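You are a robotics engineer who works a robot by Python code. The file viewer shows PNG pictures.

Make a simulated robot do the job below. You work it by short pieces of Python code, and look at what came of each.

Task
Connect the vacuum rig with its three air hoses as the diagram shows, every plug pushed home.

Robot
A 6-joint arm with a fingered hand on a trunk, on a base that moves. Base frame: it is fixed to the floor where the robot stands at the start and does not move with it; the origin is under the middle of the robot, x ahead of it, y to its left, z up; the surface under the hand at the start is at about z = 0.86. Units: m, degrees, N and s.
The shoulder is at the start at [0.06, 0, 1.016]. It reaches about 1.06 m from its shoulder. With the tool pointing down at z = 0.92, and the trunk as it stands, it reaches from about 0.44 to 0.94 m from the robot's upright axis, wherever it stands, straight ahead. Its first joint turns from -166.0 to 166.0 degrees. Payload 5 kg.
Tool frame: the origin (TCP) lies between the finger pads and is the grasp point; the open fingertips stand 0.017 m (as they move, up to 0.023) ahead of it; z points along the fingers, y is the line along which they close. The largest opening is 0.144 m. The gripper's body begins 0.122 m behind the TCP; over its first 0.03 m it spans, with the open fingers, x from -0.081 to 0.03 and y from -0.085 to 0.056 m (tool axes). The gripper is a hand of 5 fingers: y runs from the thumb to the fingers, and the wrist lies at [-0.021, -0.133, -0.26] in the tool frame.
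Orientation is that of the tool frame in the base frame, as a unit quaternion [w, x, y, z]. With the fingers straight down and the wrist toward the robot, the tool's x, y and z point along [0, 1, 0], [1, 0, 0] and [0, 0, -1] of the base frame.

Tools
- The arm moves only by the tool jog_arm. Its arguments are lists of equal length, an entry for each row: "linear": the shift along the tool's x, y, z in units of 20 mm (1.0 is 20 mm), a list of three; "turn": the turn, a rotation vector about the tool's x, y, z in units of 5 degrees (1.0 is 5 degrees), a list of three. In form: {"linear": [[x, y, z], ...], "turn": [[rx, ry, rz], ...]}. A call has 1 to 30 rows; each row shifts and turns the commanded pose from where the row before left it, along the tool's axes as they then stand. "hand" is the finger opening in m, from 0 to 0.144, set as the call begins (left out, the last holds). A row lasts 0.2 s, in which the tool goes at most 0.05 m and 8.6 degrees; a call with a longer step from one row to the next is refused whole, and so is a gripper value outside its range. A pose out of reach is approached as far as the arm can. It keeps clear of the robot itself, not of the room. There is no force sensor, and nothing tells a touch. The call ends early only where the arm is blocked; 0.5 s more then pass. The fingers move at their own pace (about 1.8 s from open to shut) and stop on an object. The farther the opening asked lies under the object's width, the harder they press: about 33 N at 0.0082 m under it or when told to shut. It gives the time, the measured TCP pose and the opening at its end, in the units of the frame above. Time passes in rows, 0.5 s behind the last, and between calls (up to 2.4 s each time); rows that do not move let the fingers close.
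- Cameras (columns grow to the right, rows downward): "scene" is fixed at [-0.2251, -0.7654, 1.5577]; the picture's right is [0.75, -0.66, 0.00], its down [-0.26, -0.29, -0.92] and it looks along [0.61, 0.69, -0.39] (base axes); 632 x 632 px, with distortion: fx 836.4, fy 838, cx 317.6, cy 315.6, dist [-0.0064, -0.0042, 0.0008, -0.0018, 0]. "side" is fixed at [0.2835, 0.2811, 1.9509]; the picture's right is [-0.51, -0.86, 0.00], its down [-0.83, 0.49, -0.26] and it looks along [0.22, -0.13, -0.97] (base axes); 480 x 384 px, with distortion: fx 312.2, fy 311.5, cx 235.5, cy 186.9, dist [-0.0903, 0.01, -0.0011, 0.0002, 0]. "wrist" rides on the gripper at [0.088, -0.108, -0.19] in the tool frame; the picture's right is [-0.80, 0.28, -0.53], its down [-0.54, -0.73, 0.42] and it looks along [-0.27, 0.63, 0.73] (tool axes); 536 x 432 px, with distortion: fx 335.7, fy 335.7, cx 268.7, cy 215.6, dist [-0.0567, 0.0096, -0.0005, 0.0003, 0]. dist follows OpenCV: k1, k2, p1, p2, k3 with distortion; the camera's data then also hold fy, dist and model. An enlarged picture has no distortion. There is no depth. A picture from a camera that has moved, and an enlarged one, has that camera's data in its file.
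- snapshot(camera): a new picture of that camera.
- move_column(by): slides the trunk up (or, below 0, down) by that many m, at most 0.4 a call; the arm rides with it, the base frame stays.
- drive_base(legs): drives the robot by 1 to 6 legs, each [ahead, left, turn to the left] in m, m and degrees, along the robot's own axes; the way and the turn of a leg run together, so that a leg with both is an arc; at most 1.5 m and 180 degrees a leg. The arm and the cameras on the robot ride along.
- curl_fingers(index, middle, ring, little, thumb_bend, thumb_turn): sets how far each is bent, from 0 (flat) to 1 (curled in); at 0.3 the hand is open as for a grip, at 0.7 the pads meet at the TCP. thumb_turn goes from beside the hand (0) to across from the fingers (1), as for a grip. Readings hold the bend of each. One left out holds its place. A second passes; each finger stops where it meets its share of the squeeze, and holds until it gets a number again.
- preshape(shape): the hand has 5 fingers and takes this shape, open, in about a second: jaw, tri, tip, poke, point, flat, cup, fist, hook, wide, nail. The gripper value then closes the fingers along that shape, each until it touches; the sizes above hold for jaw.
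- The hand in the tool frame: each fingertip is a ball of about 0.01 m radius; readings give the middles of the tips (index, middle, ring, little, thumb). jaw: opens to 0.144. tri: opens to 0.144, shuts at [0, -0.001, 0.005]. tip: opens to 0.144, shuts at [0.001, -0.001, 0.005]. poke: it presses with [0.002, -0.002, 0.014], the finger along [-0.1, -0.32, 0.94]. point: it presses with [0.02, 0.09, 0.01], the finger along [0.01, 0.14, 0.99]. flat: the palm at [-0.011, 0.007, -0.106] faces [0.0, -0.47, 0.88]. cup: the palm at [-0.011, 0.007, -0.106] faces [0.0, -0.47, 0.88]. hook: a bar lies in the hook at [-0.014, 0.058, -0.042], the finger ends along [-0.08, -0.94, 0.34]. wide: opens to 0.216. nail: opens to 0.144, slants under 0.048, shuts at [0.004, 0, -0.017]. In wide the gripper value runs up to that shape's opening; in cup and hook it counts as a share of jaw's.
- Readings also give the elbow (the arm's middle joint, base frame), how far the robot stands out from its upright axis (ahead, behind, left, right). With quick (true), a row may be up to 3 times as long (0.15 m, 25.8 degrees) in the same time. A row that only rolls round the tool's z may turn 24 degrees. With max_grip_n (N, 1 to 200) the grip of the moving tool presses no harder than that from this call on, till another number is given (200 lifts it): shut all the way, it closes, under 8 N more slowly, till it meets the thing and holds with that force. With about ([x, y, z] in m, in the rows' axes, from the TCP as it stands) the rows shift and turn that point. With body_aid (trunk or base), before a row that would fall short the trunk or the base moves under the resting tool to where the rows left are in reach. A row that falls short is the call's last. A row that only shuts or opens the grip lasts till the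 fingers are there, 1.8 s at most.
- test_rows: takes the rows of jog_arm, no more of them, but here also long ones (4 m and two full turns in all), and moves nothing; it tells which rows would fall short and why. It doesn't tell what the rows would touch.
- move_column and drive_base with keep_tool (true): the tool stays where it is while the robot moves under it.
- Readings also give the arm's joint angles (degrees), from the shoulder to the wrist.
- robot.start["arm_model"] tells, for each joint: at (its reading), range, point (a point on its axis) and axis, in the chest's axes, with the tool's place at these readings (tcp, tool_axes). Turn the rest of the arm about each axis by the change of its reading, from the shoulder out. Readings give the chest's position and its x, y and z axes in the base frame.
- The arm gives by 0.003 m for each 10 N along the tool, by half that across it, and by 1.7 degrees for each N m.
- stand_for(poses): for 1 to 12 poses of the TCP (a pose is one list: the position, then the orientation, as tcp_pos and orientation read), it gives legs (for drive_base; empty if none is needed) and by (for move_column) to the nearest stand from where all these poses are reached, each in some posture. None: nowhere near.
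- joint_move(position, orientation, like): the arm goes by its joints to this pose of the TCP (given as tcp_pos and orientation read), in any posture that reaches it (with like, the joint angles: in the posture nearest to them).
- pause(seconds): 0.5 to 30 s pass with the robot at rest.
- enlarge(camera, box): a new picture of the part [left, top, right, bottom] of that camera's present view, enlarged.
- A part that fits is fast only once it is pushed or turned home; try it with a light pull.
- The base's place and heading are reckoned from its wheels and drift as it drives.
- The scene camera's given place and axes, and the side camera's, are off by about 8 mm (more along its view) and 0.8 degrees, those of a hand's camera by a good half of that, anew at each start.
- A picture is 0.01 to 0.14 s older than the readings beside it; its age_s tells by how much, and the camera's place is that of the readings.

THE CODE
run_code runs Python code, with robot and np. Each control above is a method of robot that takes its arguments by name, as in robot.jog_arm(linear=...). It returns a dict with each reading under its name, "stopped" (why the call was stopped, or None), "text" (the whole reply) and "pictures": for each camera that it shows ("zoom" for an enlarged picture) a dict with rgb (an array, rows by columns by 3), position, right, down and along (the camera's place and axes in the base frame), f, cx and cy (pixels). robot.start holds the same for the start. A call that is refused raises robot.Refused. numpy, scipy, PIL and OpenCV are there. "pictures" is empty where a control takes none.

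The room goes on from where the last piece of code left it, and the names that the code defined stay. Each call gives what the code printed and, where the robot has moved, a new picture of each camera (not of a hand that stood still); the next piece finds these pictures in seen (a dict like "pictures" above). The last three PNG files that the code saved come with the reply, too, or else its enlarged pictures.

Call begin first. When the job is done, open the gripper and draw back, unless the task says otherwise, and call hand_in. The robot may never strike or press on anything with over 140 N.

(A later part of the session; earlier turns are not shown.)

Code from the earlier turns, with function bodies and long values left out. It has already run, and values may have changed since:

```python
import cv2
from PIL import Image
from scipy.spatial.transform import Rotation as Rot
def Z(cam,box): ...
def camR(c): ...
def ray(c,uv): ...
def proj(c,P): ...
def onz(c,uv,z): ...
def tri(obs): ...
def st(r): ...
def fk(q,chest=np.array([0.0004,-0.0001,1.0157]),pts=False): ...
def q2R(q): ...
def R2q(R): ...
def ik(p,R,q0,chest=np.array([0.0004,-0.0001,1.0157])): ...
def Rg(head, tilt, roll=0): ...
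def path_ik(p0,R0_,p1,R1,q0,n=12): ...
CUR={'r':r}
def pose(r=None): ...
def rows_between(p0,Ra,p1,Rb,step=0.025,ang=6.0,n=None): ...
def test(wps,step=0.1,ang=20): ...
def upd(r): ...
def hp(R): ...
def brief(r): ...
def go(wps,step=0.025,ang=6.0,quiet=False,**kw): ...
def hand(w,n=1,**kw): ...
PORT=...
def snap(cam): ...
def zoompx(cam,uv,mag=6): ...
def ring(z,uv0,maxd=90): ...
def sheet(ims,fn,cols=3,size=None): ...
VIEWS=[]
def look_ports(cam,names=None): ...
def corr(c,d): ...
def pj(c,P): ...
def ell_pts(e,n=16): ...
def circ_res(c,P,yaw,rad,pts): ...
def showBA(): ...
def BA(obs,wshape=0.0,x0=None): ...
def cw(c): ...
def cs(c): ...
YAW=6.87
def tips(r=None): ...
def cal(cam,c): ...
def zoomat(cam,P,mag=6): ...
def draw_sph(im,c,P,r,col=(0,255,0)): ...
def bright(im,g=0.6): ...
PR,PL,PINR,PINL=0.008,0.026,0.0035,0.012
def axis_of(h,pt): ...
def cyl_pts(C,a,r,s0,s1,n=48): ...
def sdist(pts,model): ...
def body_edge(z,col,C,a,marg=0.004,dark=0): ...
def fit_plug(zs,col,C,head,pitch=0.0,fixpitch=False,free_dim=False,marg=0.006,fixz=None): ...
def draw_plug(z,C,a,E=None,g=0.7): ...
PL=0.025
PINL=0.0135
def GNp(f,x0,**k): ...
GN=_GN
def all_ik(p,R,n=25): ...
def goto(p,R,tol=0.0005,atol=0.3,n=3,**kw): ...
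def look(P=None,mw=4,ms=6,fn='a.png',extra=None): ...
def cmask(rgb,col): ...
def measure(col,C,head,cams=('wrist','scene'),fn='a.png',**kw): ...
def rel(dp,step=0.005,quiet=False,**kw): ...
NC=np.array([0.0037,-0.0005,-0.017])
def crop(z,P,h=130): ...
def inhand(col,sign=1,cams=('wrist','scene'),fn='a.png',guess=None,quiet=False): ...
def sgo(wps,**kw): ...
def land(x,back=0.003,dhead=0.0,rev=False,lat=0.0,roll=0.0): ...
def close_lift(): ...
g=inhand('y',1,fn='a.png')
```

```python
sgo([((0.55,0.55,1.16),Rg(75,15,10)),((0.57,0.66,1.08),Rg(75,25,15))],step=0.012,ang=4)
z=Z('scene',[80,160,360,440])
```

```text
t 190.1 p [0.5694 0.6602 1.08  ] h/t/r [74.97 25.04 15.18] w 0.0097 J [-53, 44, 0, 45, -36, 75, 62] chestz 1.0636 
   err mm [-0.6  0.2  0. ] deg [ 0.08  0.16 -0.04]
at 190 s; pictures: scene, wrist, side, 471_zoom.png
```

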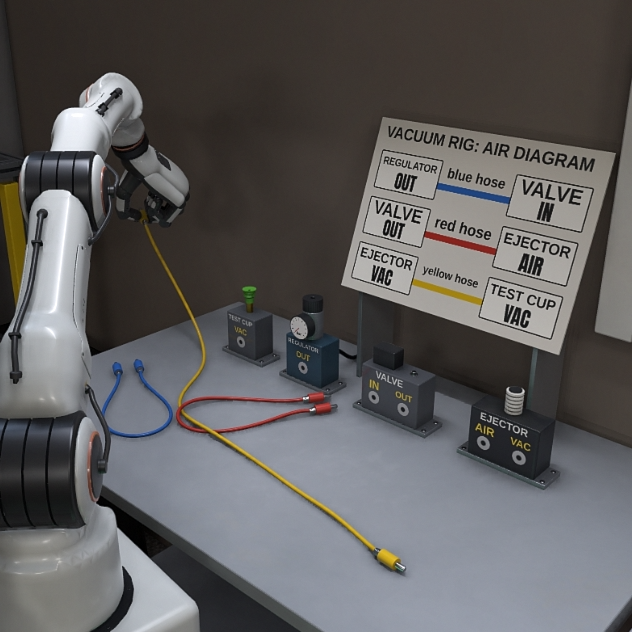

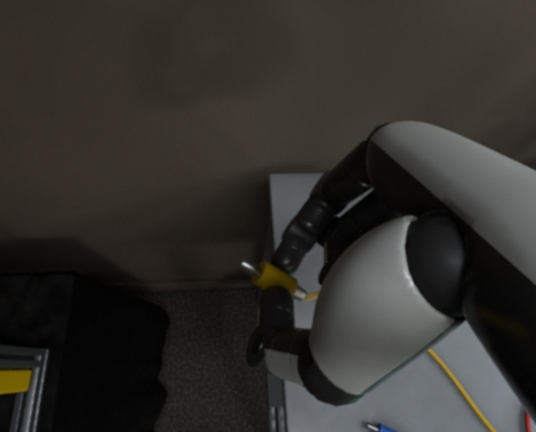

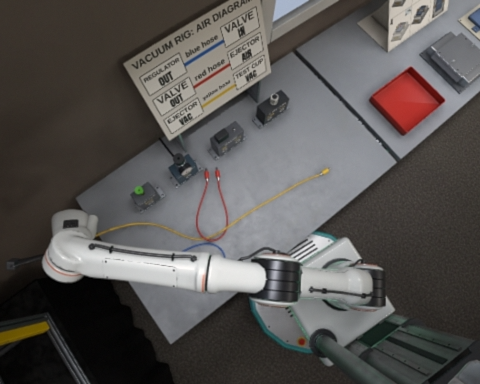

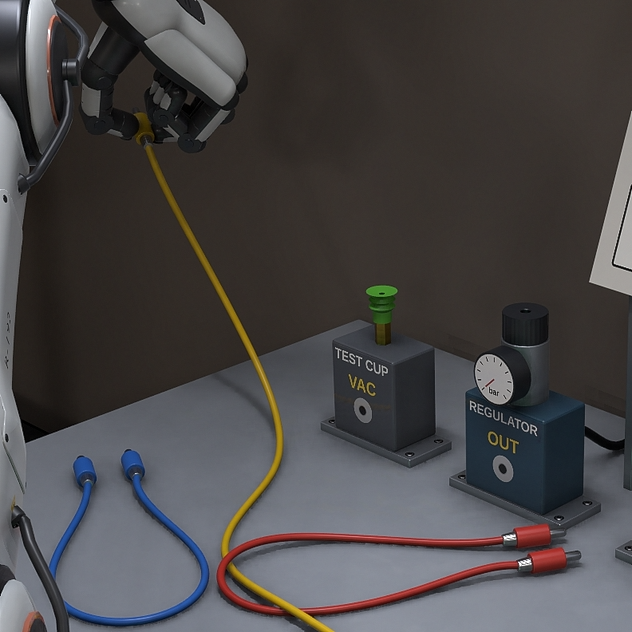

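```python
sgo([((0.63,0.60,1.0),Rg(60,25,20)),((0.63,0.55,0.96),Rg(35,20,25))],step=0.012,ang=4)
z=Z('scene',[80,220,320,460])
```

```text
t 193.9 p [0.6295 0.5474 0.9587] h/t/r [35.04 20.12 25.18] w 0.0097 J [-47, 44, 0, 59, -39, 76, 97] chestz 1.0636 
   err mm [-0.5 -2.6 -1.3] deg [ 0.21  0.01 -0.01]
at 194 s; pictures: scene, wrist, side, 475_zoom.png
```

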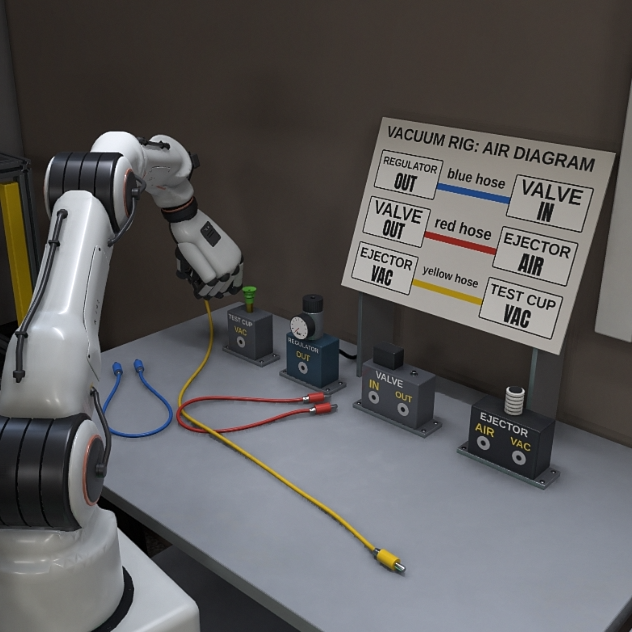

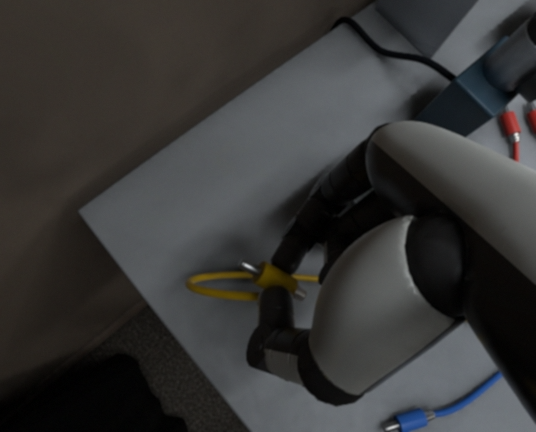

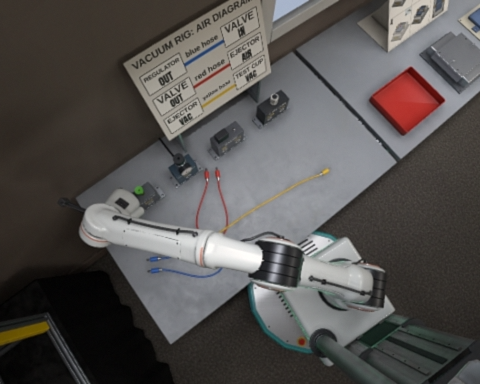

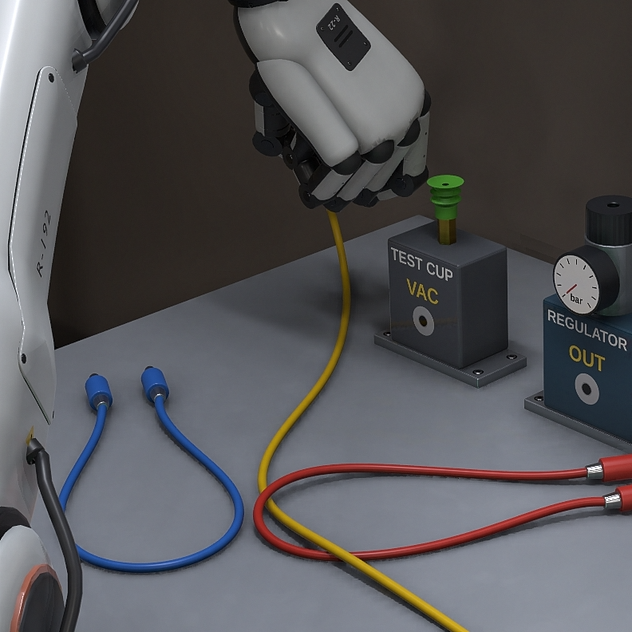

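```python
NV=axis_of(np.radians(YAW),0);LV=np.array([-NV[1],NV[0],0]);UV=np.array([0,0,1.])
def align(a,b):
    v=np.cross(a,b);s=np.linalg.norm(v);return Rot.from_rotvec(v/max(s,1e-12)*np.arctan2(s,a@b)).as_matrix()
def plug_pose(port,g,gap,roll,off=(0,0)):
    ct,at=g;R=Rg(YAW,0,roll)@align(at,np.array([1.,0,0]))
    return PORT[port]+off[0]*LV+off[1]*UV-NV*(gap+PINL+PL/2)-R@ct,R
p1,R1=plug_pose('cup',g,0.035,20);print(p1,hp(R1))
print(test([((0.57,0.52,0.95),Rg(15,10,22)),(p1+[0,0.02,0.03],R1),(p1,R1),plug_pose('cup',g,-0.016,20)]))
sgo([((0.57,0.52,0.95),Rg(15,10,22)),(p1+[0,0.02,0.03],R1),(p1,R1)],step=0.01,ang=4)
g=inhand('y',1,fn='a.png',guess=g)
```

```text
[0.558  0.4128 0.8834] [ 3.38 -2.58 19.93]
every row is in reach
fingertips at the last pose, as now bent (base frame): [[0.616, 0.402, 0.896], [0.603, 0.394, 0.965], [0.581, 0.392, 0.977], [0.563, 0.389, 0.984], [0.613, 0.43, 0.908]]
t 198.6 p [0.5583 0.413  0.8852] h/t/r [ 3.84 -2.71 19.56] w 0.0097 J [-43, 42, 0, 70, -42, 96, 102] chestz 1.0636 
   err mm [0.3 0.2 1.8] deg [-0.38  0.1   0.5 ]
in hand C_t mm [  7.6  -1.4 -14.5] a_t [ 0.98  -0.14  -0.145] world [0.5668 0.4101 0.899 ] [9.6 8. ] n [124, 25]
at 200 s; pictures: scene, wrist, side, a.png
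```

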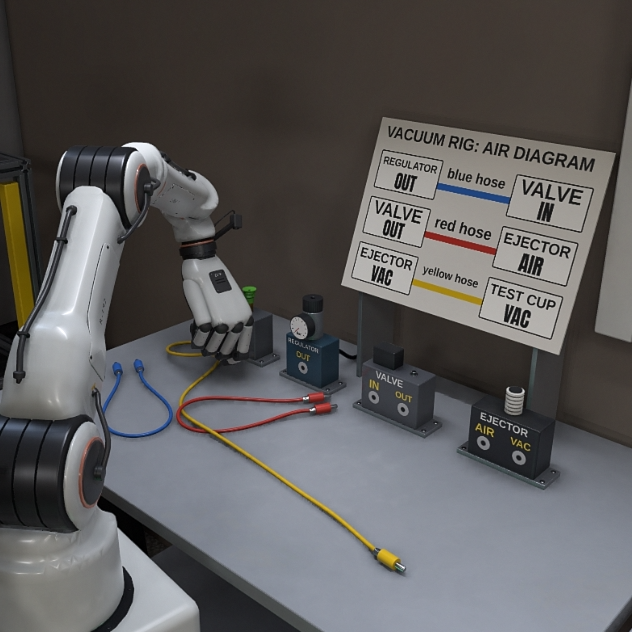

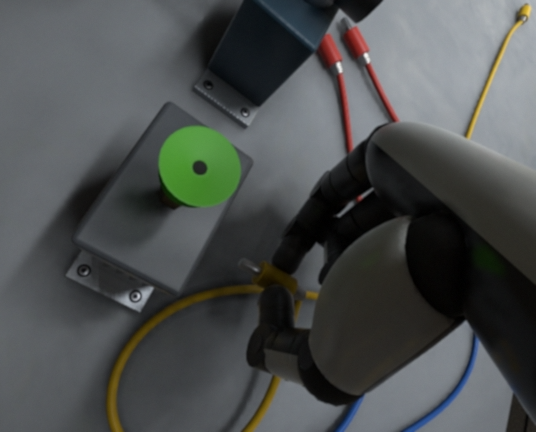

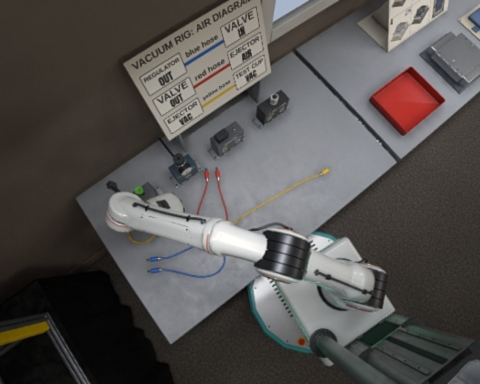

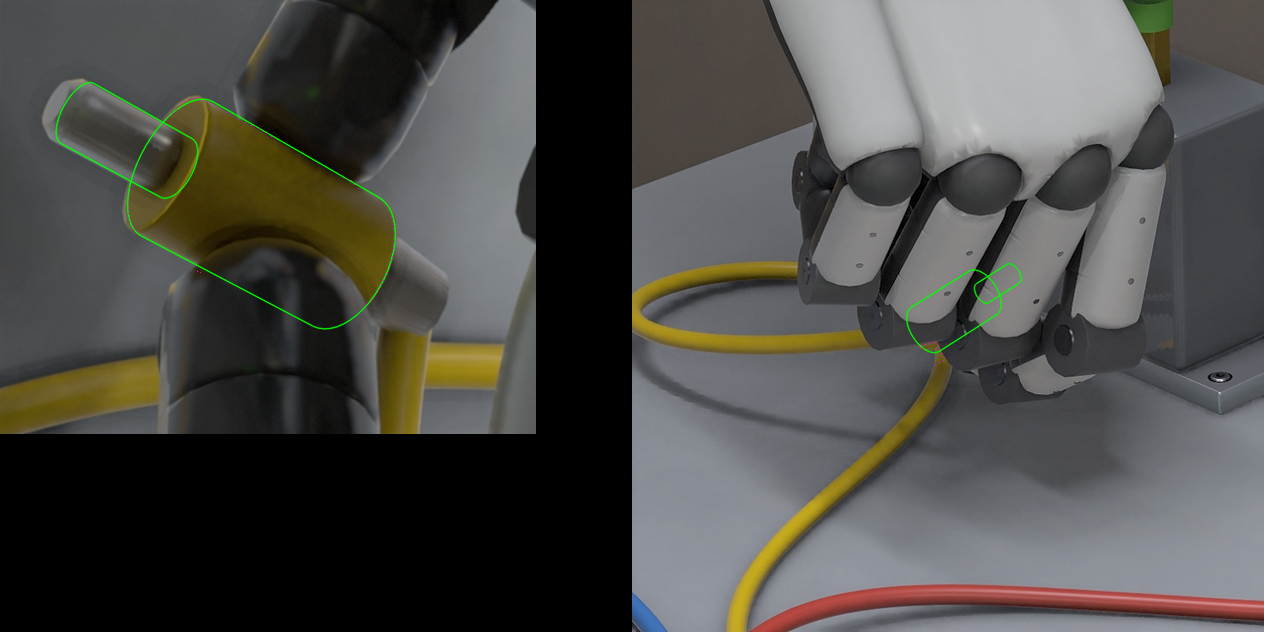

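```python
from scipy.ndimage import map_coordinates
g0=(np.array([0.0064,-0.001,-0.0136]),np.array([0.998,-0.057,-0.024])/np.linalg.norm([0.998,-0.057,-0.024]))
def contour_pts(c,C,a,spec=None):
    # returns 3D points and 3D tangents on the plug's visible outlines
    v=C-c['position'];v/=np.linalg.norm(v);s=np.cross(a,v);s/=np.linalg.norm(s);w=np.cross(s,a) # w: away from camera
    P=[];T=[];K=[]
    for sg in (1,-1):
        for t in np.linspace(-PL/2+0.002,PL/2-0.002,14): P.append(C+a*t+sg*PR*s);T.append(a);K.append(0)
        for t in np.linspace(PL/2+0.004,PL/2+PINL-0.002,9): P.append(C+a*t+sg*PINR*s);T.append(a);K.append(1)
    front=(a@v)<0 if spec is None else spec
    for th in np.linspace(0.15,np.pi-0.15,14):
        d=np.cos(th)*s+np.sin(th)*w;tt=-np.sin(th)*s+np.cos(th)*w
        dn=np.cos(th)*s-np.sin(th)*w;tn=-np.sin(th)*s-np.cos(th)*w
        if front:
            if abs(np.cos(th))>0.55: P.append(C+a*PL/2+PR*d);T.append(tt);K.append(2)
            P.append(C+a*PL/2+PR*dn);T.append(tn);K.append(3)
            P.append(C-a*PL/2+PR*dn);T.append(tn);K.append(4)
        else:
            P.append(C+a*PL/2+PR*dn);T.append(tn);K.append(2)
            if abs(np.cos(th))>0.7: P.append(C-a*PL/2+PR*d);T.append(tt);K.append(4)
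    return np.array(P),np.array(T),np.array(K)
p,R=pose()
z=zoomat('wrist',p+R@(g0[0]+0.005*g0[1]),6)
im=draw_plug(z,p+R@g0[0],R@g0[1],None,0.5)
sheet([cv2.resize(im,None,fx=2,fy=2,interpolation=cv2.INTER_CUBIC)],'a.png',1)
print(CUR['r']['fingertips'])
```

```text
[[0.0039, 0.0145, -0.0165], [-0.012, -0.0031, -0.0821], [-0.0356, -0.0054, -0.0934], [-0.0531, -0.0069, -0.1002], [0.003, -0.0165, -0.0175]]
at 200 s; pictures: a.png
```

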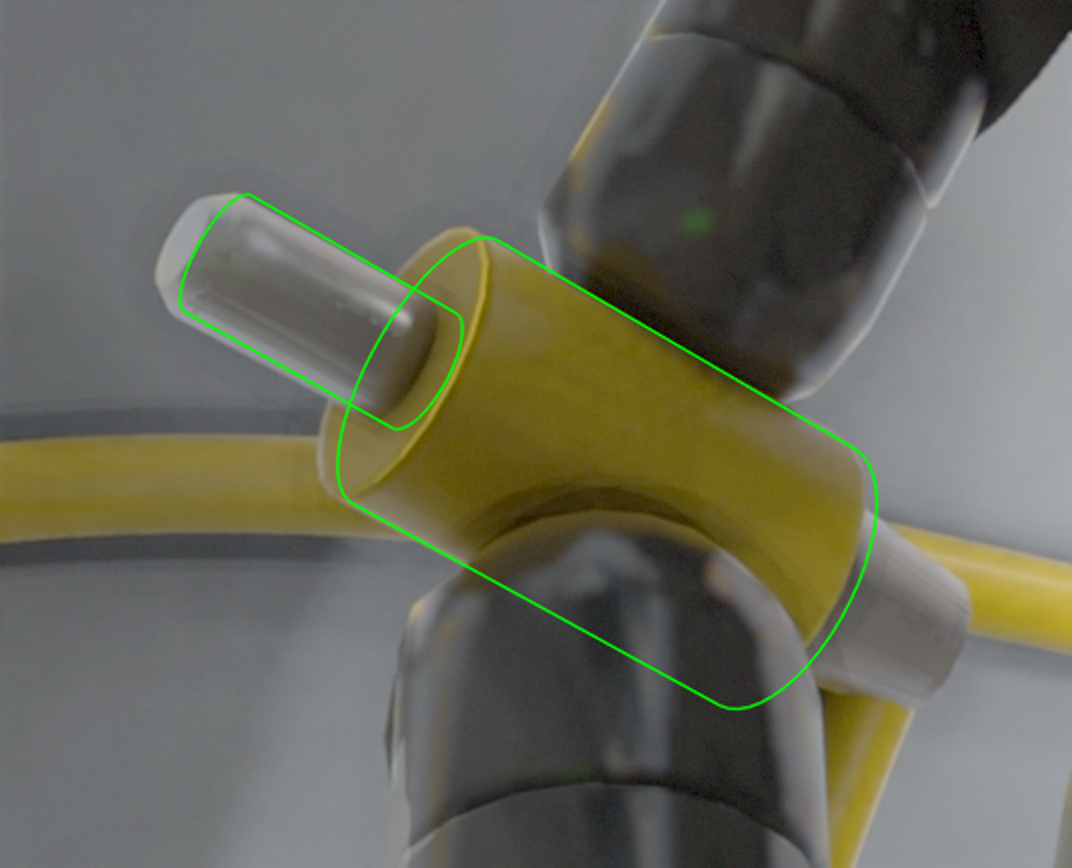

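```python
PINL=0.014;PINR=0.0036
def occl(c,P,r=None):
    r=r or CUR['r'];p,R=pose(r);ft=np.array(r['fingertips']);bad=np.zeros(len(P),bool);uv=pj(c,P)
    th=p+R@ft[4];ix=p+R@ft[0]
    for B,ext in [(th,-R[:,1]),(ix,R[:,1])]:
        for s in (0,0.008,0.016,0.024):
            Q=B+s*ext;u=pj(c,Q)[0];d=(Q-c['position'])@c['along'];rad=0.0118*c['f']/d
            near=np.linalg.norm(uv-u,axis=1)<rad
            bad|=near&(((P-c['position'])@c['along'])>d-0.004)
    return bad
def edge_fit(zs,C,a,sig_c=0.0006,sig_a=0.03,use_occl=True,ranges=(14,6,3,2)):
    u=np.cross(a,UV);u/=np.linalg.norm(u);v=np.cross(a,u);x=np.zeros(5)
    def unp(x):
        aa=a+x[3]*u+x[4]*v;return C+x[:3],aa/np.linalg.norm(aa)
    G=[]
    for z in zs:
        f=cv2.GaussianBlur(bright(z['rgb'],0.6).astype(np.float32),(0,0),1.3);G.append(f)
    view=C-zs[0]['position'];view/=np.linalg.norm(view)
    spec=[(a@(C-z['position']))<0 for z in zs]
    for rg in ranges:
        data=[]
        for z,f,sp in zip(zs,G,spec):
            Cc,aa=unp(x);P,T,K=contour_pts(z,Cc,aa,sp);uv=pj(z,P);t2=pj(z,P+T*1e-4)-uv;t2/=np.linalg.norm(t2,axis=1)[:,None];n2=np.c_[-t2[:,1],t2[:,0]]
            s=np.arange(-rg-1,rg+1.01,0.5);S=uv[:,None]+s[None,:,None]*n2[:,None]
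            val=np.stack([sum(map_coordinates(f[...,k],[S[...,1]+o*t2[:,None,1],S[...,0]+o*t2[:,None,0]],order=1,mode='nearest') for o in (-3,0,3))/3 for k in range(3)],-1)
            gr=np.linalg.norm(val[:,4:]-val[:,:-4],axis=2);ss=s[2:-2];k=(gr*np.exp(-0.5*(ss/(rg*1.2))**2)).argmax(1);st_=gr[np.arange(len(k)),k]
            ok=(st_>3)&(k>0)&(k<len(ss)-1)
            if use_occl: ok&=~occl(z,P)
            data.append((z,sp,uv+ss[k][:,None]*n2,n2,ok))
        def fres(x):
            Cc,aa=unp(x);out=[]
            for z,sp,q,n2,ok in data:
                P,T,K=contour_pts(z,Cc,aa,sp);d=((pj(z,P)-q)*n2).sum(1)[ok];cs_=max(1.0,rg/3)
                out.append(np.sign(d)*cs_*np.sqrt(np.log1p((d/cs_)**2))/2.0)
            return np.concatenate(out+[x[:3]/0.005,[x[:3]@view/sig_c],x[3:]/sig_a])
        x,sd,r=GN(fres,x,eps=1e-5,it=10,tmax=3)
    return unp(x),sd,data
def show_fit(zs,C,a,data,fn='a.png',scale=1.5):
    ims=[]
    for z,(zz,sp,q,n2,ok) in zip(zs,data):
        im=cv2.resize(bright(z['rgb'],0.5),None,fx=scale,fy=scale,interpolation=cv2.INTER_CUBIC);P,T,K=contour_pts(z,C,a,sp)
        for u,o in zip(pj(z,P),ok): cv2.circle(im,tuple(((u+0.5)*scale*16-8).astype(int).tolist()),24,(0,255,0) if o else (255,0,0),-1,cv2.LINE_AA,4)
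        u=pj(z,C+a*(PL/2+PINL))[0];cv2.drawMarker(im,tuple((u*scale).astype(int).tolist()),(0,255,255),cv2.MARKER_CROSS,10,1)
        ims.append(im)
    sheet(ims,fn,2)
def inhand2(g,cams=('wrist',),fn='a.png',**kw):
    p,R=pose();C=p+R@g[0];a=R@g[1]
    zs=[zoomat(c,C+0.005*a,6) for c in cams]
    (C,a),sd,data=edge_fit(zs,C,a,**kw)
    ct=R.T@(C-p);at=R.T@a
    print('C_t',(ct*1000).round(1),'a_t',at.round(3),'tip_t',((ct+at*(PL/2+PINL))*1000).round(1),'sd',(sd[:3]*1000).round(2),np.degrees(sd[3:]).round(1),'n',[int(d[4].sum()) for d in data])
    if fn: show_fit(zs,C,a,data,fn)
    return ct,at
g=inhand2(g0)
c=snap('wrist');sheet([bright(c['rgb'],0.7),bright(Z('scene',[120,270,300,450])['rgb'],0.7)],'b.png',2)
```

```text
C_t [  7.7  -1.  -13.5] a_t [ 0.998 -0.064 -0.013] tip_t [ 34.2  -2.7 -13.8] sd [0.2  0.14 0.47] [0.2 0.6] n [65]
at 200 s; pictures: a.png, b.png
```

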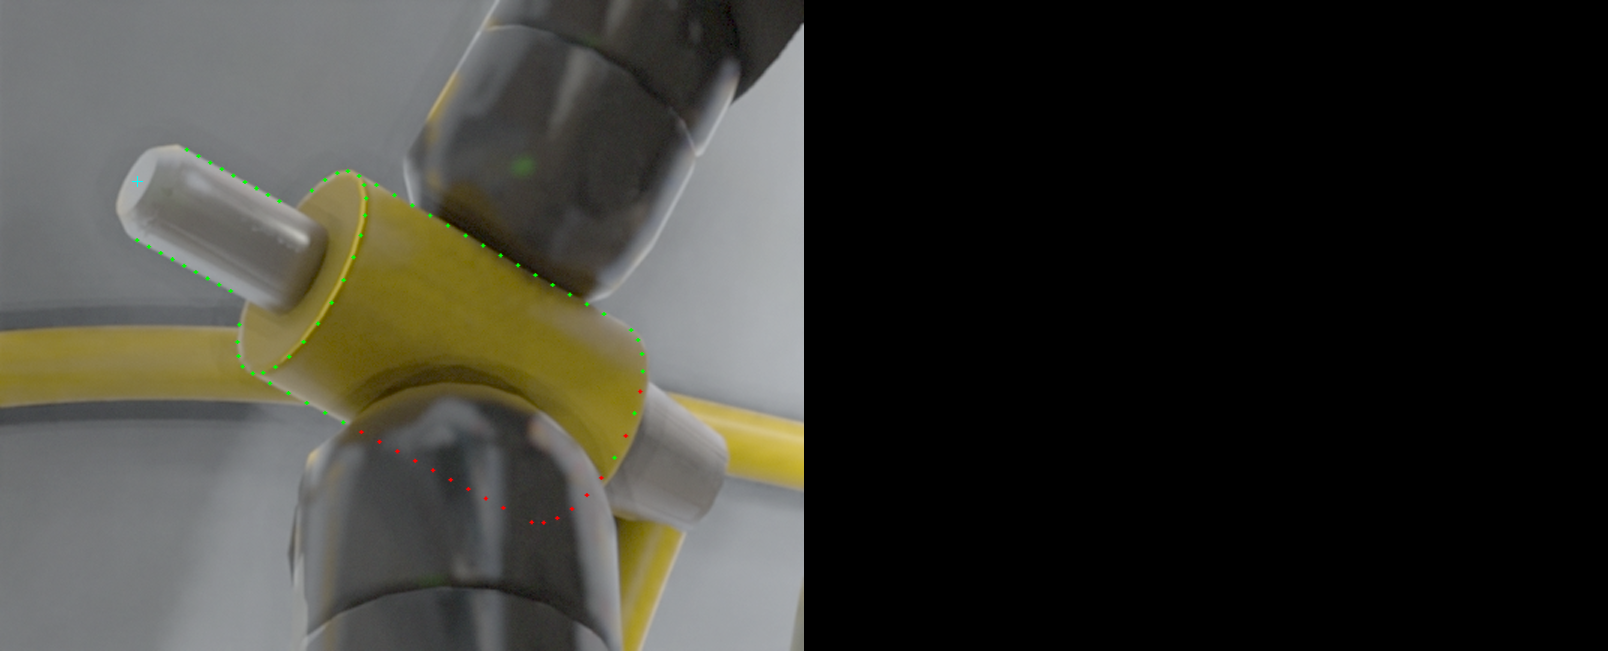

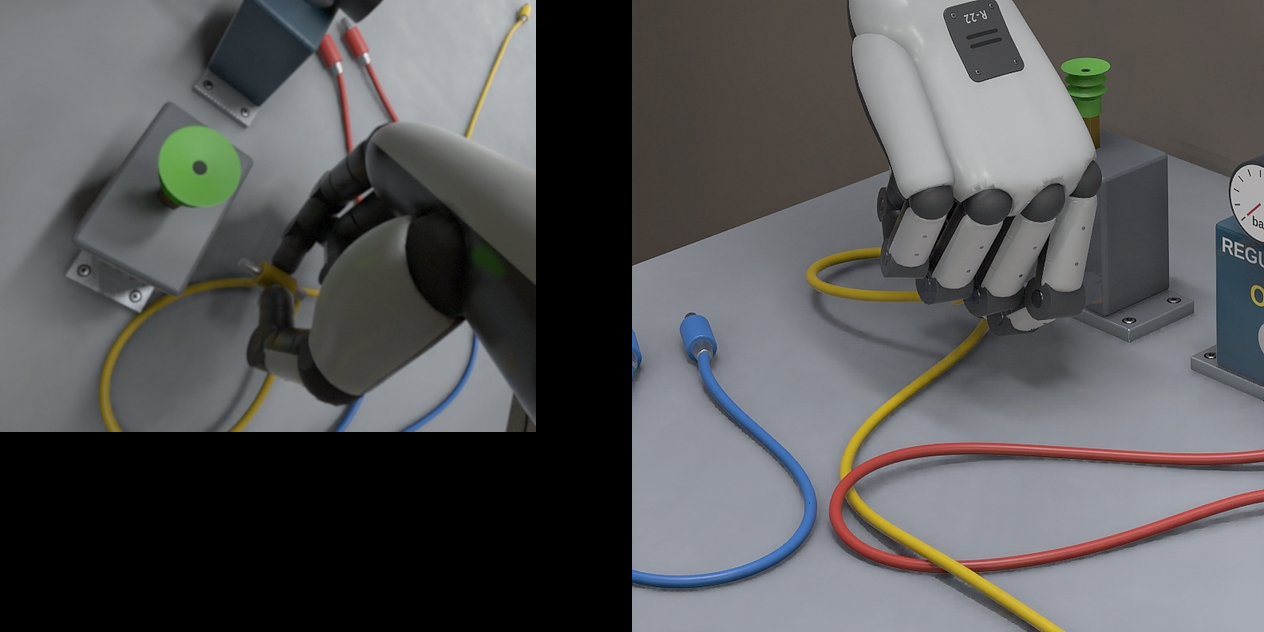

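```python
NLU=np.array([NV,LV,UV])
def tip_err(port,g,pr=True):
    p,R=pose();a=R@g[1];tp=p+R@g[0]+a*(PL/2+PINL);e=NLU@(tp-PORT[port]);ae=np.degrees(NLU@a)[1:]
    if pr: print('  tip n,l,u mm',(e*1000).round(1),'axis err deg l,u',ae.round(1),'w',CUR['r']['gripper_width'])
    return e,ae
def approach(port,g,roll,gaps=(0.02,0.012,0.008,0.005,0.003),off=(0,0)):
    for gap in gaps:
        p1,R1=plug_pose(port,g,gap,roll,off);go((p1,R1),step=0.004,ang=2,quiet=True);e,ae=tip_err(port,g)
    return e
hand(0.0,n=4,max_grip_n=20)
g=inhand2(g,fn=None)
approach('cup',g,20,(0.025,0.016,0.011,0.007,0.004))
g=inhand2(g);tip_err('cup',g)
```

```text
t 201.1 p [0.5582 0.4132 0.885 ] h/t/r [ 3.86 -2.59 19.57] w 0.0086 J [-43, 42, 0, 70, -42, 97, 102] chestz 1.0636 
   tips [0.0053, 0.0137, -0.0159] [0.0033, -0.0163, -0.0177] [0.74, 1.0, 1.0, 1.0, 0.52, 1.0]
C_t [  7.8  -1.  -13.9] a_t [ 0.996 -0.089 -0.002] tip_t [ 34.2  -3.4 -13.9] sd [0.21 0.13 0.44] [0.2 0.5] n [65]
  tip n,l,u mm [-24.9   0.1  -0.3] axis err deg l,u [-0.1 -0.1] w 0.0088
  tip n,l,u mm [-15.7  -0.6  -0.3] axis err deg l,u [-0.1  0.5] w 0.0088
  tip n,l,u mm [-10.3   1.2   1.6] axis err deg l,u [-0.2 -0.2] w 0.0083
  tip n,l,u mm [-6.4  0.5 -0.3] axis err deg l,u [ 0.1 -0.1] w 0.0078
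  tip n,l,u mm [-5.2 -0.6  0.9] axis err deg l,u [0.2 0.3] w 0.0078
C_t [  7.6   0.2 -14.9] a_t [ 0.997 -0.072 -0.008] tip_t [ 34.   -1.8 -15.1] sd [0.25 0.14 0.48] [0.4 0.6] n [40]
  tip n,l,u mm [-5.5 -2.5  1.4] axis err deg l,u [-0.9  0.3] w 0.0078
at 205 s; pictures: scene, wrist, side, a.png
```

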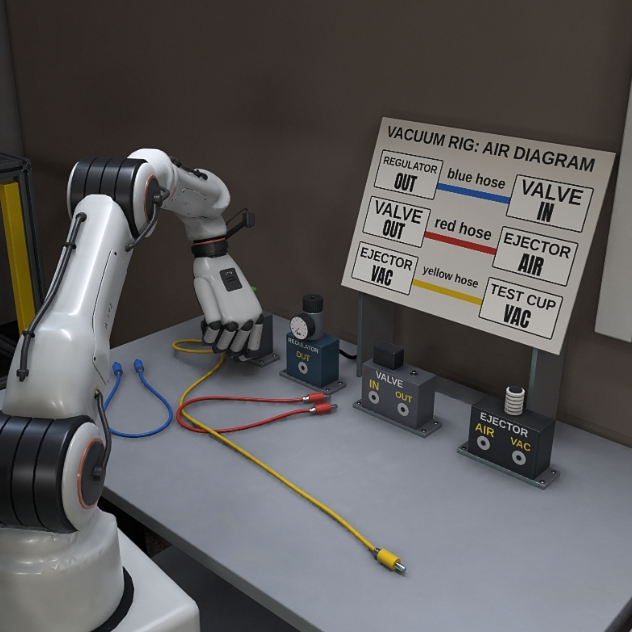

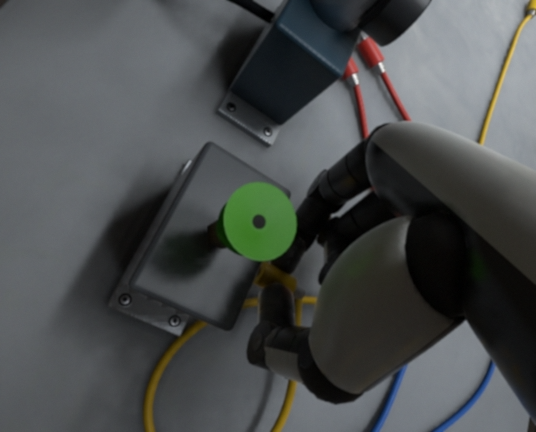

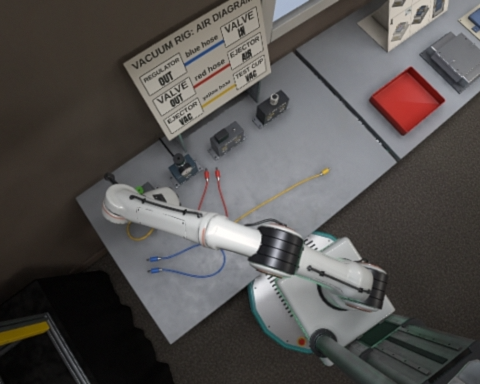

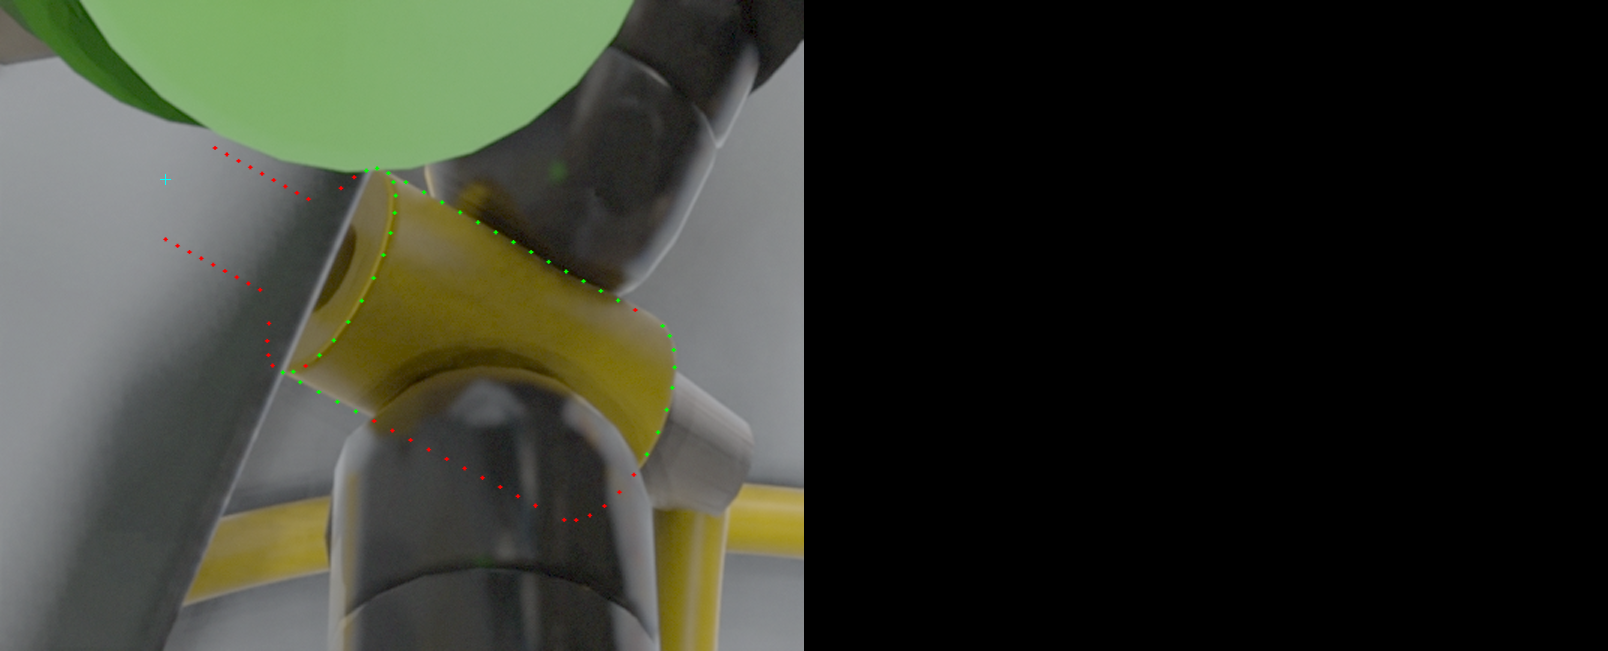

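```python
def edge_fit(zs,C,a,pri=None,sig_a=0.03,use_occl=True,ranges=(14,6,3,2),hide=None):
    u=np.cross(a,UV);u/=np.linalg.norm(u);v=np.cross(a,u);x=np.zeros(5)
    def unp(x):
        aa=a+x[3]*u+x[4]*v;return C+x[:3],aa/np.linalg.norm(aa)
    G=[cv2.GaussianBlur(bright(z['rgb'],0.6).astype(np.float32),(0,0),1.3) for z in zs]
    spec=[(a@(C-z['position']))<0 for z in zs]
    for rg in ranges:
        data=[]
        for z,f,sp in zip(zs,G,spec):
            Cc,aa=unp(x);P,T,K=contour_pts(z,Cc,aa,sp);uv=pj(z,P);t2=pj(z,P+T*1e-4)-uv;t2/=np.linalg.norm(t2,axis=1)[:,None];n2=np.c_[-t2[:,1],t2[:,0]]
            s=np.arange(-rg-1,rg+1.01,0.5);S=uv[:,None]+s[None,:,None]*n2[:,None]
            val=np.stack([sum(map_coordinates(f[...,k],[S[...,1]+o*t2[:,None,1],S[...,0]+o*t2[:,None,0]],order=1,mode='nearest') for o in (-3,0,3))/3 for k in range(3)],-1)
            gr=np.linalg.norm(val[:,4:]-val[:,:-4],axis=2);ss=s[2:-2];k=(gr*np.exp(-0.5*(ss/(rg*1.2))**2)).argmax(1);st_=gr[np.arange(len(k)),k]
            ok=(st_>3)&(k>0)&(k<len(ss)-1)
            if use_occl: ok&=~occl(z,P)
            if hide is not None: ok&=~hide(z,P)
            data.append((z,sp,uv+ss[k][:,None]*n2,n2,ok))
        def fres(x):
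            Cc,aa=unp(x);out=[]
            for z,sp,q,n2,ok in data:
                P,T,K=contour_pts(z,Cc,aa,sp);d=((pj(z,P)-q)*n2).sum(1)[ok];cs_=max(1.0,rg/3)
                out.append(np.sign(d)*cs_*np.sqrt(np.log1p((d/cs_)**2))/2.0)
            return np.concatenate(out+[x[:3]/0.005,x[3:]/sig_a]+([pri(Cc,aa)] if pri else []))
        x,sd,r=GN(fres,x,eps=1e-5,it=10,tmax=3)
    return unp(x),sd,data
def hide_dev(z,P):
    # hidden by the top front edge of a device (top about 5 cm above the ports)
    o=z['position'];P0=PORT['vin'];no=(o-P0)@NV;nP=(P-P0)@NV
    s=(0.948-P[:,2])/(o[2]-P[:,2]);return ((nP+s*(no-nP))>-0.0015)|(nP>-0.0005)
def inhand2(g,cams=('wrist',),fn='a.png',zt=None,sz=0.0003,at_port=False,sig_a=0.03):
    p,R=pose();C=p+R@g[0];a=R@g[1];zt=g[0][2] if zt is None else zt
    zs=[zoomat(c,C+0.005*a,6) for c in cams]
    (C,a),sd,data=edge_fit(zs,C,a,pri=lambda Cc,aa:[((R.T@(Cc-p))[2]-zt)/sz],hide=hide_dev if at_port else None,sig_a=sig_a)
    ct=R.T@(C-p);at=R.T@a;ft=np.array(CUR['r']['fingertips'])
    print('C_t',(ct*1000).round(1),'a_t',at.round(3),'tip_t',((ct+at*(PL/2+PINL))*1000).round(1),'sd',(sd[:3]*1000).round(2),np.degrees(sd[3:]).round(1),'n',[int(d[4].sum()) for d in data],'fingers mid',((ft[0]+ft[4])*500).round(1))
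    if fn: show_fit(zs,C,a,data,fn)
    return ct,at
g=inhand2(g,zt=-0.0136,at_port=True,fn=None);tip_err('cup',g)
upd(robot.pause(seconds=2));g=inhand2(g,zt=-0.0136,at_port=True,fn=None);tip_err('cup',g);print(CUR['r']['fingertips'])
```

```text
C_t [  6.9   0.9 -13.7] a_t [ 0.998 -0.063 -0.001] tip_t [ 33.4  -0.8 -13.7] sd [0.21 0.11 0.33] [0.6 0.7] n [26] fingers mid [  4.3  -1.3 -16.8]
  tip n,l,u mm [-6.2 -2.9 -0.2] axis err deg l,u [-1.2 -0.3] w 0.0078
C_t [  7.8   0.7 -13.6] a_t [ 0.999 -0.028 -0.031] tip_t [ 34.3  -0.  -14.5] sd [0.21 0.13 0.34] [0.8 1.6] n [20] fingers mid [  4.6  -1.4 -17.1]
  tip n,l,u mm [-5.2 -3.9  0.2] axis err deg l,u [-3.7  0.7] w 0.0077
[[0.0053, 0.0137, -0.0159], [-0.012, -0.0031, -0.0821], [-0.036, -0.0054, -0.0933], [-0.053, -0.0078, -0.0996], [0.0038, -0.0166, -0.0183]]
at 208 s; pictures: scene, wrist, side, 503_zoom.png, 506_zoom.png
```

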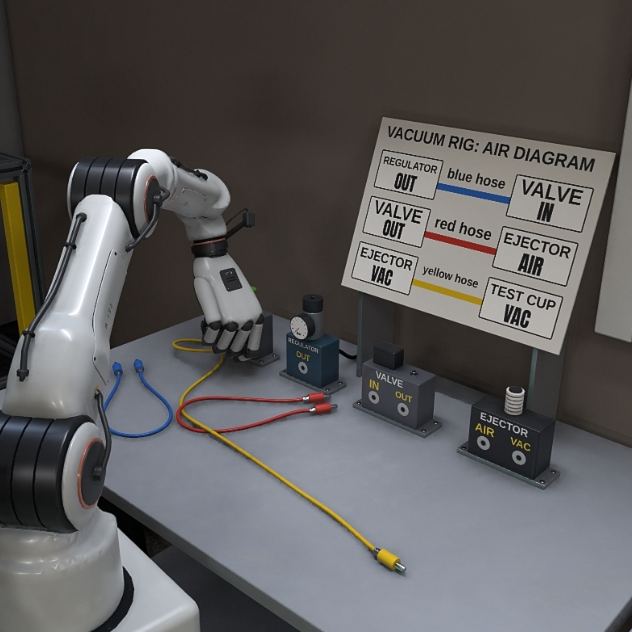

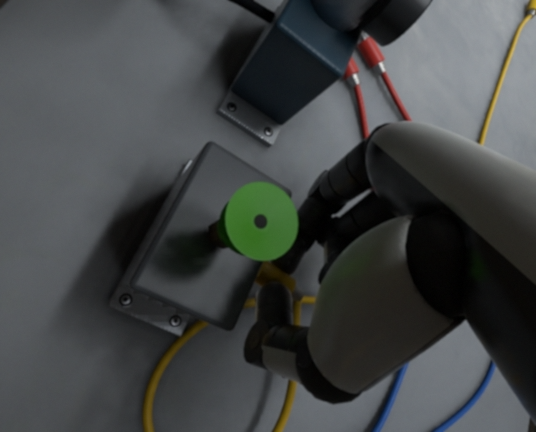

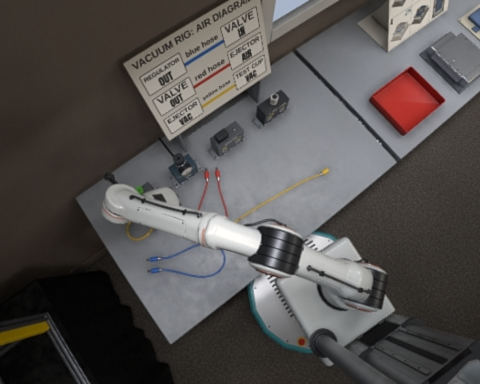

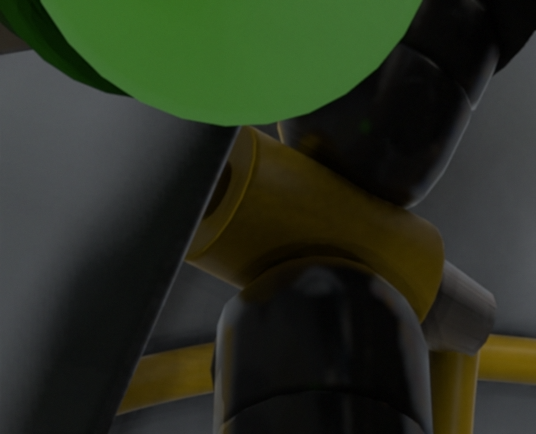

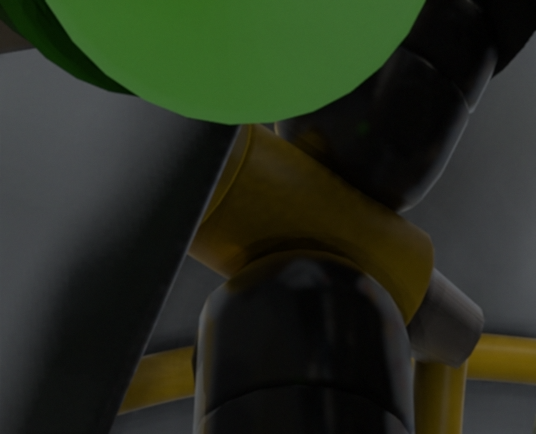

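```python
rel(-0.022*NV,step=0.006,hand=0.0,max_grip_n=10)
for k in range(4):
    g=inhand2(g,zt=-0.0136,at_port=True,fn='a.png' if k==3 else None);tip_err('cup',g)
    if k<3: upd(robot.pause(seconds=2))
print(CUR['r']['fingertips'])
```

```text
t 208.8 p [0.5647 0.4142 0.8835] h/t/r [ 1.68 -1.68 20.08] w 0.0083 J [-42, 43, 0, 70, -41, 96, 104] chestz 1.0636 
   moved mm [-21.6  -1.8  -0.3] asked [-21.8  -2.6  -0. ] rot [ 0.13  0.   -0.  ] tips_t [0.0039, 0.0135, -0.0164] [0.0044, -0.0175, -0.0163]
C_t [  7.8   2.5 -13.7] a_t [ 1.    -0.009 -0.009] tip_t [ 34.3   2.2 -13.9] sd [0.15 0.11 0.32] [0.4 0.6] n [47] fingers mid [  4.2  -2.  -16.4]
  tip n,l,u mm [-27.1  -5.   -1.3] axis err deg l,u [-4.3 -0.9] w 0.0083
C_t [  7.3   2.  -13.7] a_t [ 1.    -0.01  -0.009] tip_t [ 33.8   1.7 -13.9] sd [0.15 0.11 0.32] [0.3 0.5] n [59] fingers mid [  4.1  -1.5 -16.4]
  tip n,l,u mm [-27.4  -4.8  -1.5] axis err deg l,u [-4.3 -1. ] w 0.0085
C_t [  7.3   2.  -13.7] a_t [ 1.    -0.009 -0.008] tip_t [ 33.8   1.7 -13.9] sd [0.15 0.11 0.32] [0.3 0.5] n [60] fingers mid [  4.1  -1.5 -16.4]
  tip n,l,u mm [-27.3  -4.8  -1.6] axis err deg l,u [-4.4 -1.1] w 0.0085
C_t [  7.    2.  -13.7] a_t [ 0.999 -0.031 -0.006] tip_t [ 33.5   1.1 -13.9] sd [0.15 0.11 0.33] [0.3 0.6] n [58] fingers mid [  3.6  -2.  -17.3]
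  tip n,l,u mm [-27.6  -4.2  -1.4] axis err deg l,u [-3.1 -0.8] w 0.0087
[[0.0039, 0.0135, -0.0164], [-0.012, -0.0031, -0.0821], [-0.036, -0.0054, -0.0933], [-0.053, -0.0078, -0.0996], [0.0033, -0.0175, -0.0182]]
at 215 s; pictures: scene, wrist, side, a.png
```

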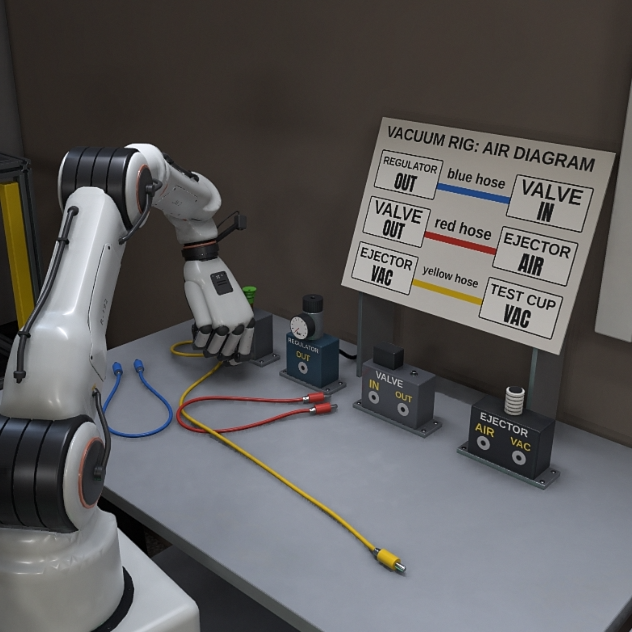

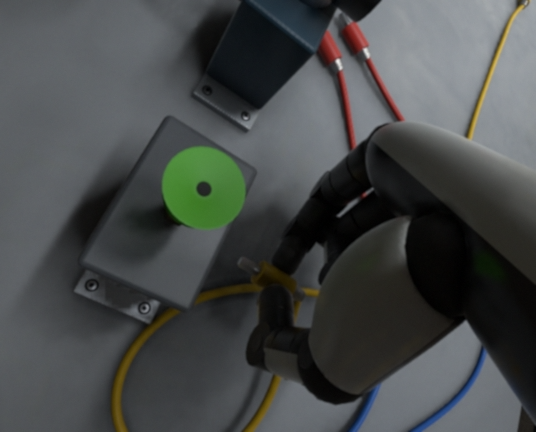

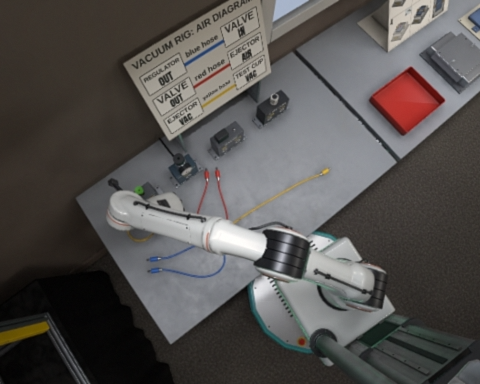

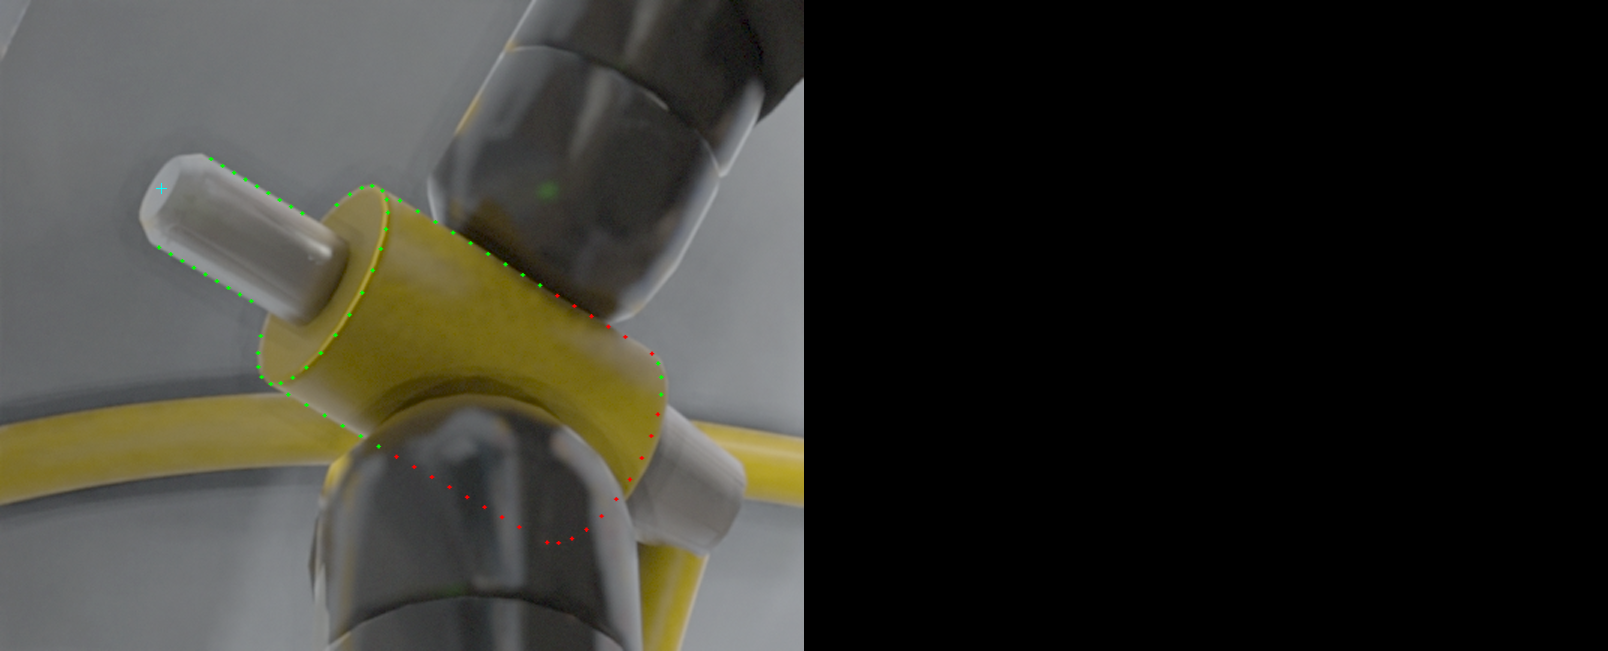

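```python
def cam_in_tool(c,pR):
    p,R=pR;return R.T@(c['position']-p),camR(c)@R
A=[cam_in_tool(c,pR) for cam,c,pR in VIEWS if cam=='wrist']
print(np.array([a[0] for a in A]).round(4))
CT0=np.mean([a[0] for a in A],0);CR0=Rot.from_matrix([a[1] for a in A]).mean().as_matrix()
print([np.degrees(Rot.from_matrix(a[1]@CR0.T).magnitude()).round(2) for a in A])
r=robot.snapshot(camera='wrist');print(r['text'],[k for k in r if k not in('text','pictures')])
t,Rr=cam_in_tool(r['pictures']['wrist'],pose());print(t,CT0,np.degrees(Rot.from_matrix(Rr@CR0.T).as_rotvec()))
p,R=pose();z=zoomat('wrist',p+R@NC,4);im=bright(z['rgb'],0.5)
for P in tips()[[0,4]]:draw_sph(im,z,P,0.01)
sheet([cv2.resize(im,None,fx=1.5,fy=1.5)],'a.png',1)
```

```text
[[ 0.0868 -0.107  -0.1896]
 [ 0.0866 -0.1084 -0.1886]
 [ 0.0882 -0.1081 -0.1897]
 [ 0.0869 -0.1063 -0.1893]
 [ 0.0867 -0.1086 -0.1903]
 [ 0.0876 -0.109  -0.1876]
 [ 0.0867 -0.1084 -0.1899]
 [ 0.0854 -0.1072 -0.1891]
 [ 0.0878 -0.1071 -0.1903]
 [ 0.087  -0.1058 -0.1896]
 [ 0.086  -0.107  -0.1888]]
[np.float64(0.06), np.float64(0.07), np.float64(0.11), np.float64(0.03), np.float64(0.1), np.float64(0.18), np.float64(0.04), np.float64(0.09), np.float64(0.08), np.float64(0.11), np.float64(0.1)]
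taken ['stopped', 'taken']
[ 0.0876 -0.1054 -0.1907] [ 0.0869 -0.1076 -0.1893] [ 0.015  -0.0031  0.0501]
at 215 s; pictures: a.png
```

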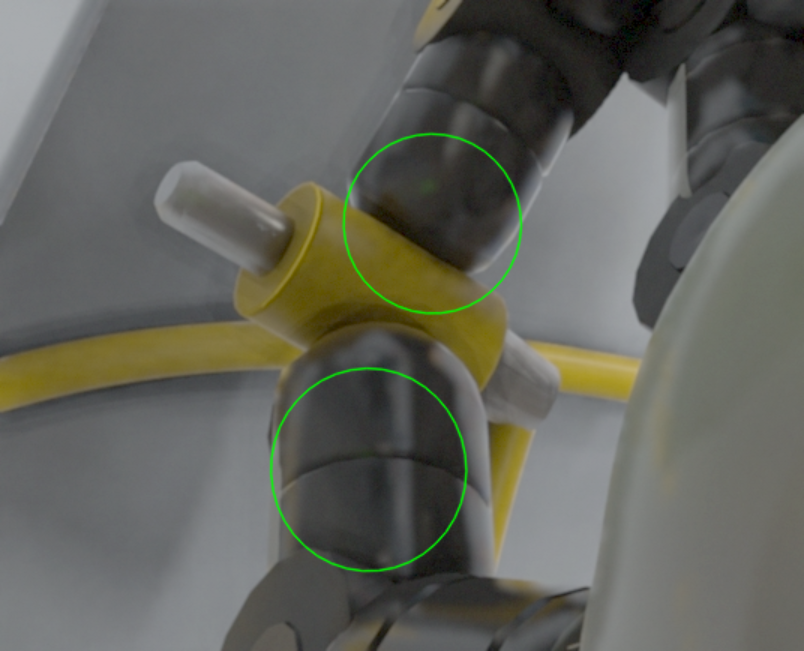

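```python
import os,glob
fs=sorted(glob.glob('*_zoom.png'));print(len(fs),fs[-3:],os.getcwd())
for f in sorted(glob.glob('4[3-5]*.png')):
    im=Image.open(f);print(f,im.size,str(im.info)[:170])
```

```text
0 [] /workdir/runs/start0
at 215 s; pictures: none, as the robot has not moved
```

```python
print(os.listdir('.')[:30],len(os.listdir('.')))
```

```text
['now.json', '.link', '.new', 'a.png', '.mark', '.shown', 'printed.txt', 'pics', 'b.png'] 9
at 215 s; pictures: none, as the robot has not moved
```

```python
fs=sorted(glob.glob('pics/*.png'));print(len(fs),fs[:2],fs[-2:])
for f in [f for f in fs if os.path.basename(f)[:2] in ('44','45')]:
    im=Image.open(f);print(f,im.size,str(im.info)[:200])
```

```text
416 ['pics/000_scene.png', 'pics/000_side.png'] ['pics/522_wrist.png', 'pics/523_zoom.png']
pics/440_zoom.png (632, 632) {}
pics/441_scene.png (632, 632) {}
pics/441_side.png (480, 384) {}
pics/441_wrist.png (536, 432) {}
pics/449_wrist.png (536, 432) {}
pics/450_zoom.png (536, 434) {}
pics/451_scene.png (632, 632) {}
pics/452_zoom.png (632, 632) {}
pics/453_scene.png (632, 632) {}
pics/453_side.png (480, 384) {}
pics/453_wrist.png (536, 432) {}
pics/456_zoom.png (480, 384) {}
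pics/457_zoom.png (632, 632) {}
pics/458_scene.png (632, 632) {}
pics/458_side.png (480, 384) {}
pics/458_wrist.png (536, 432) {}
at 215 s; pictures: none, as the robot has not moved
```

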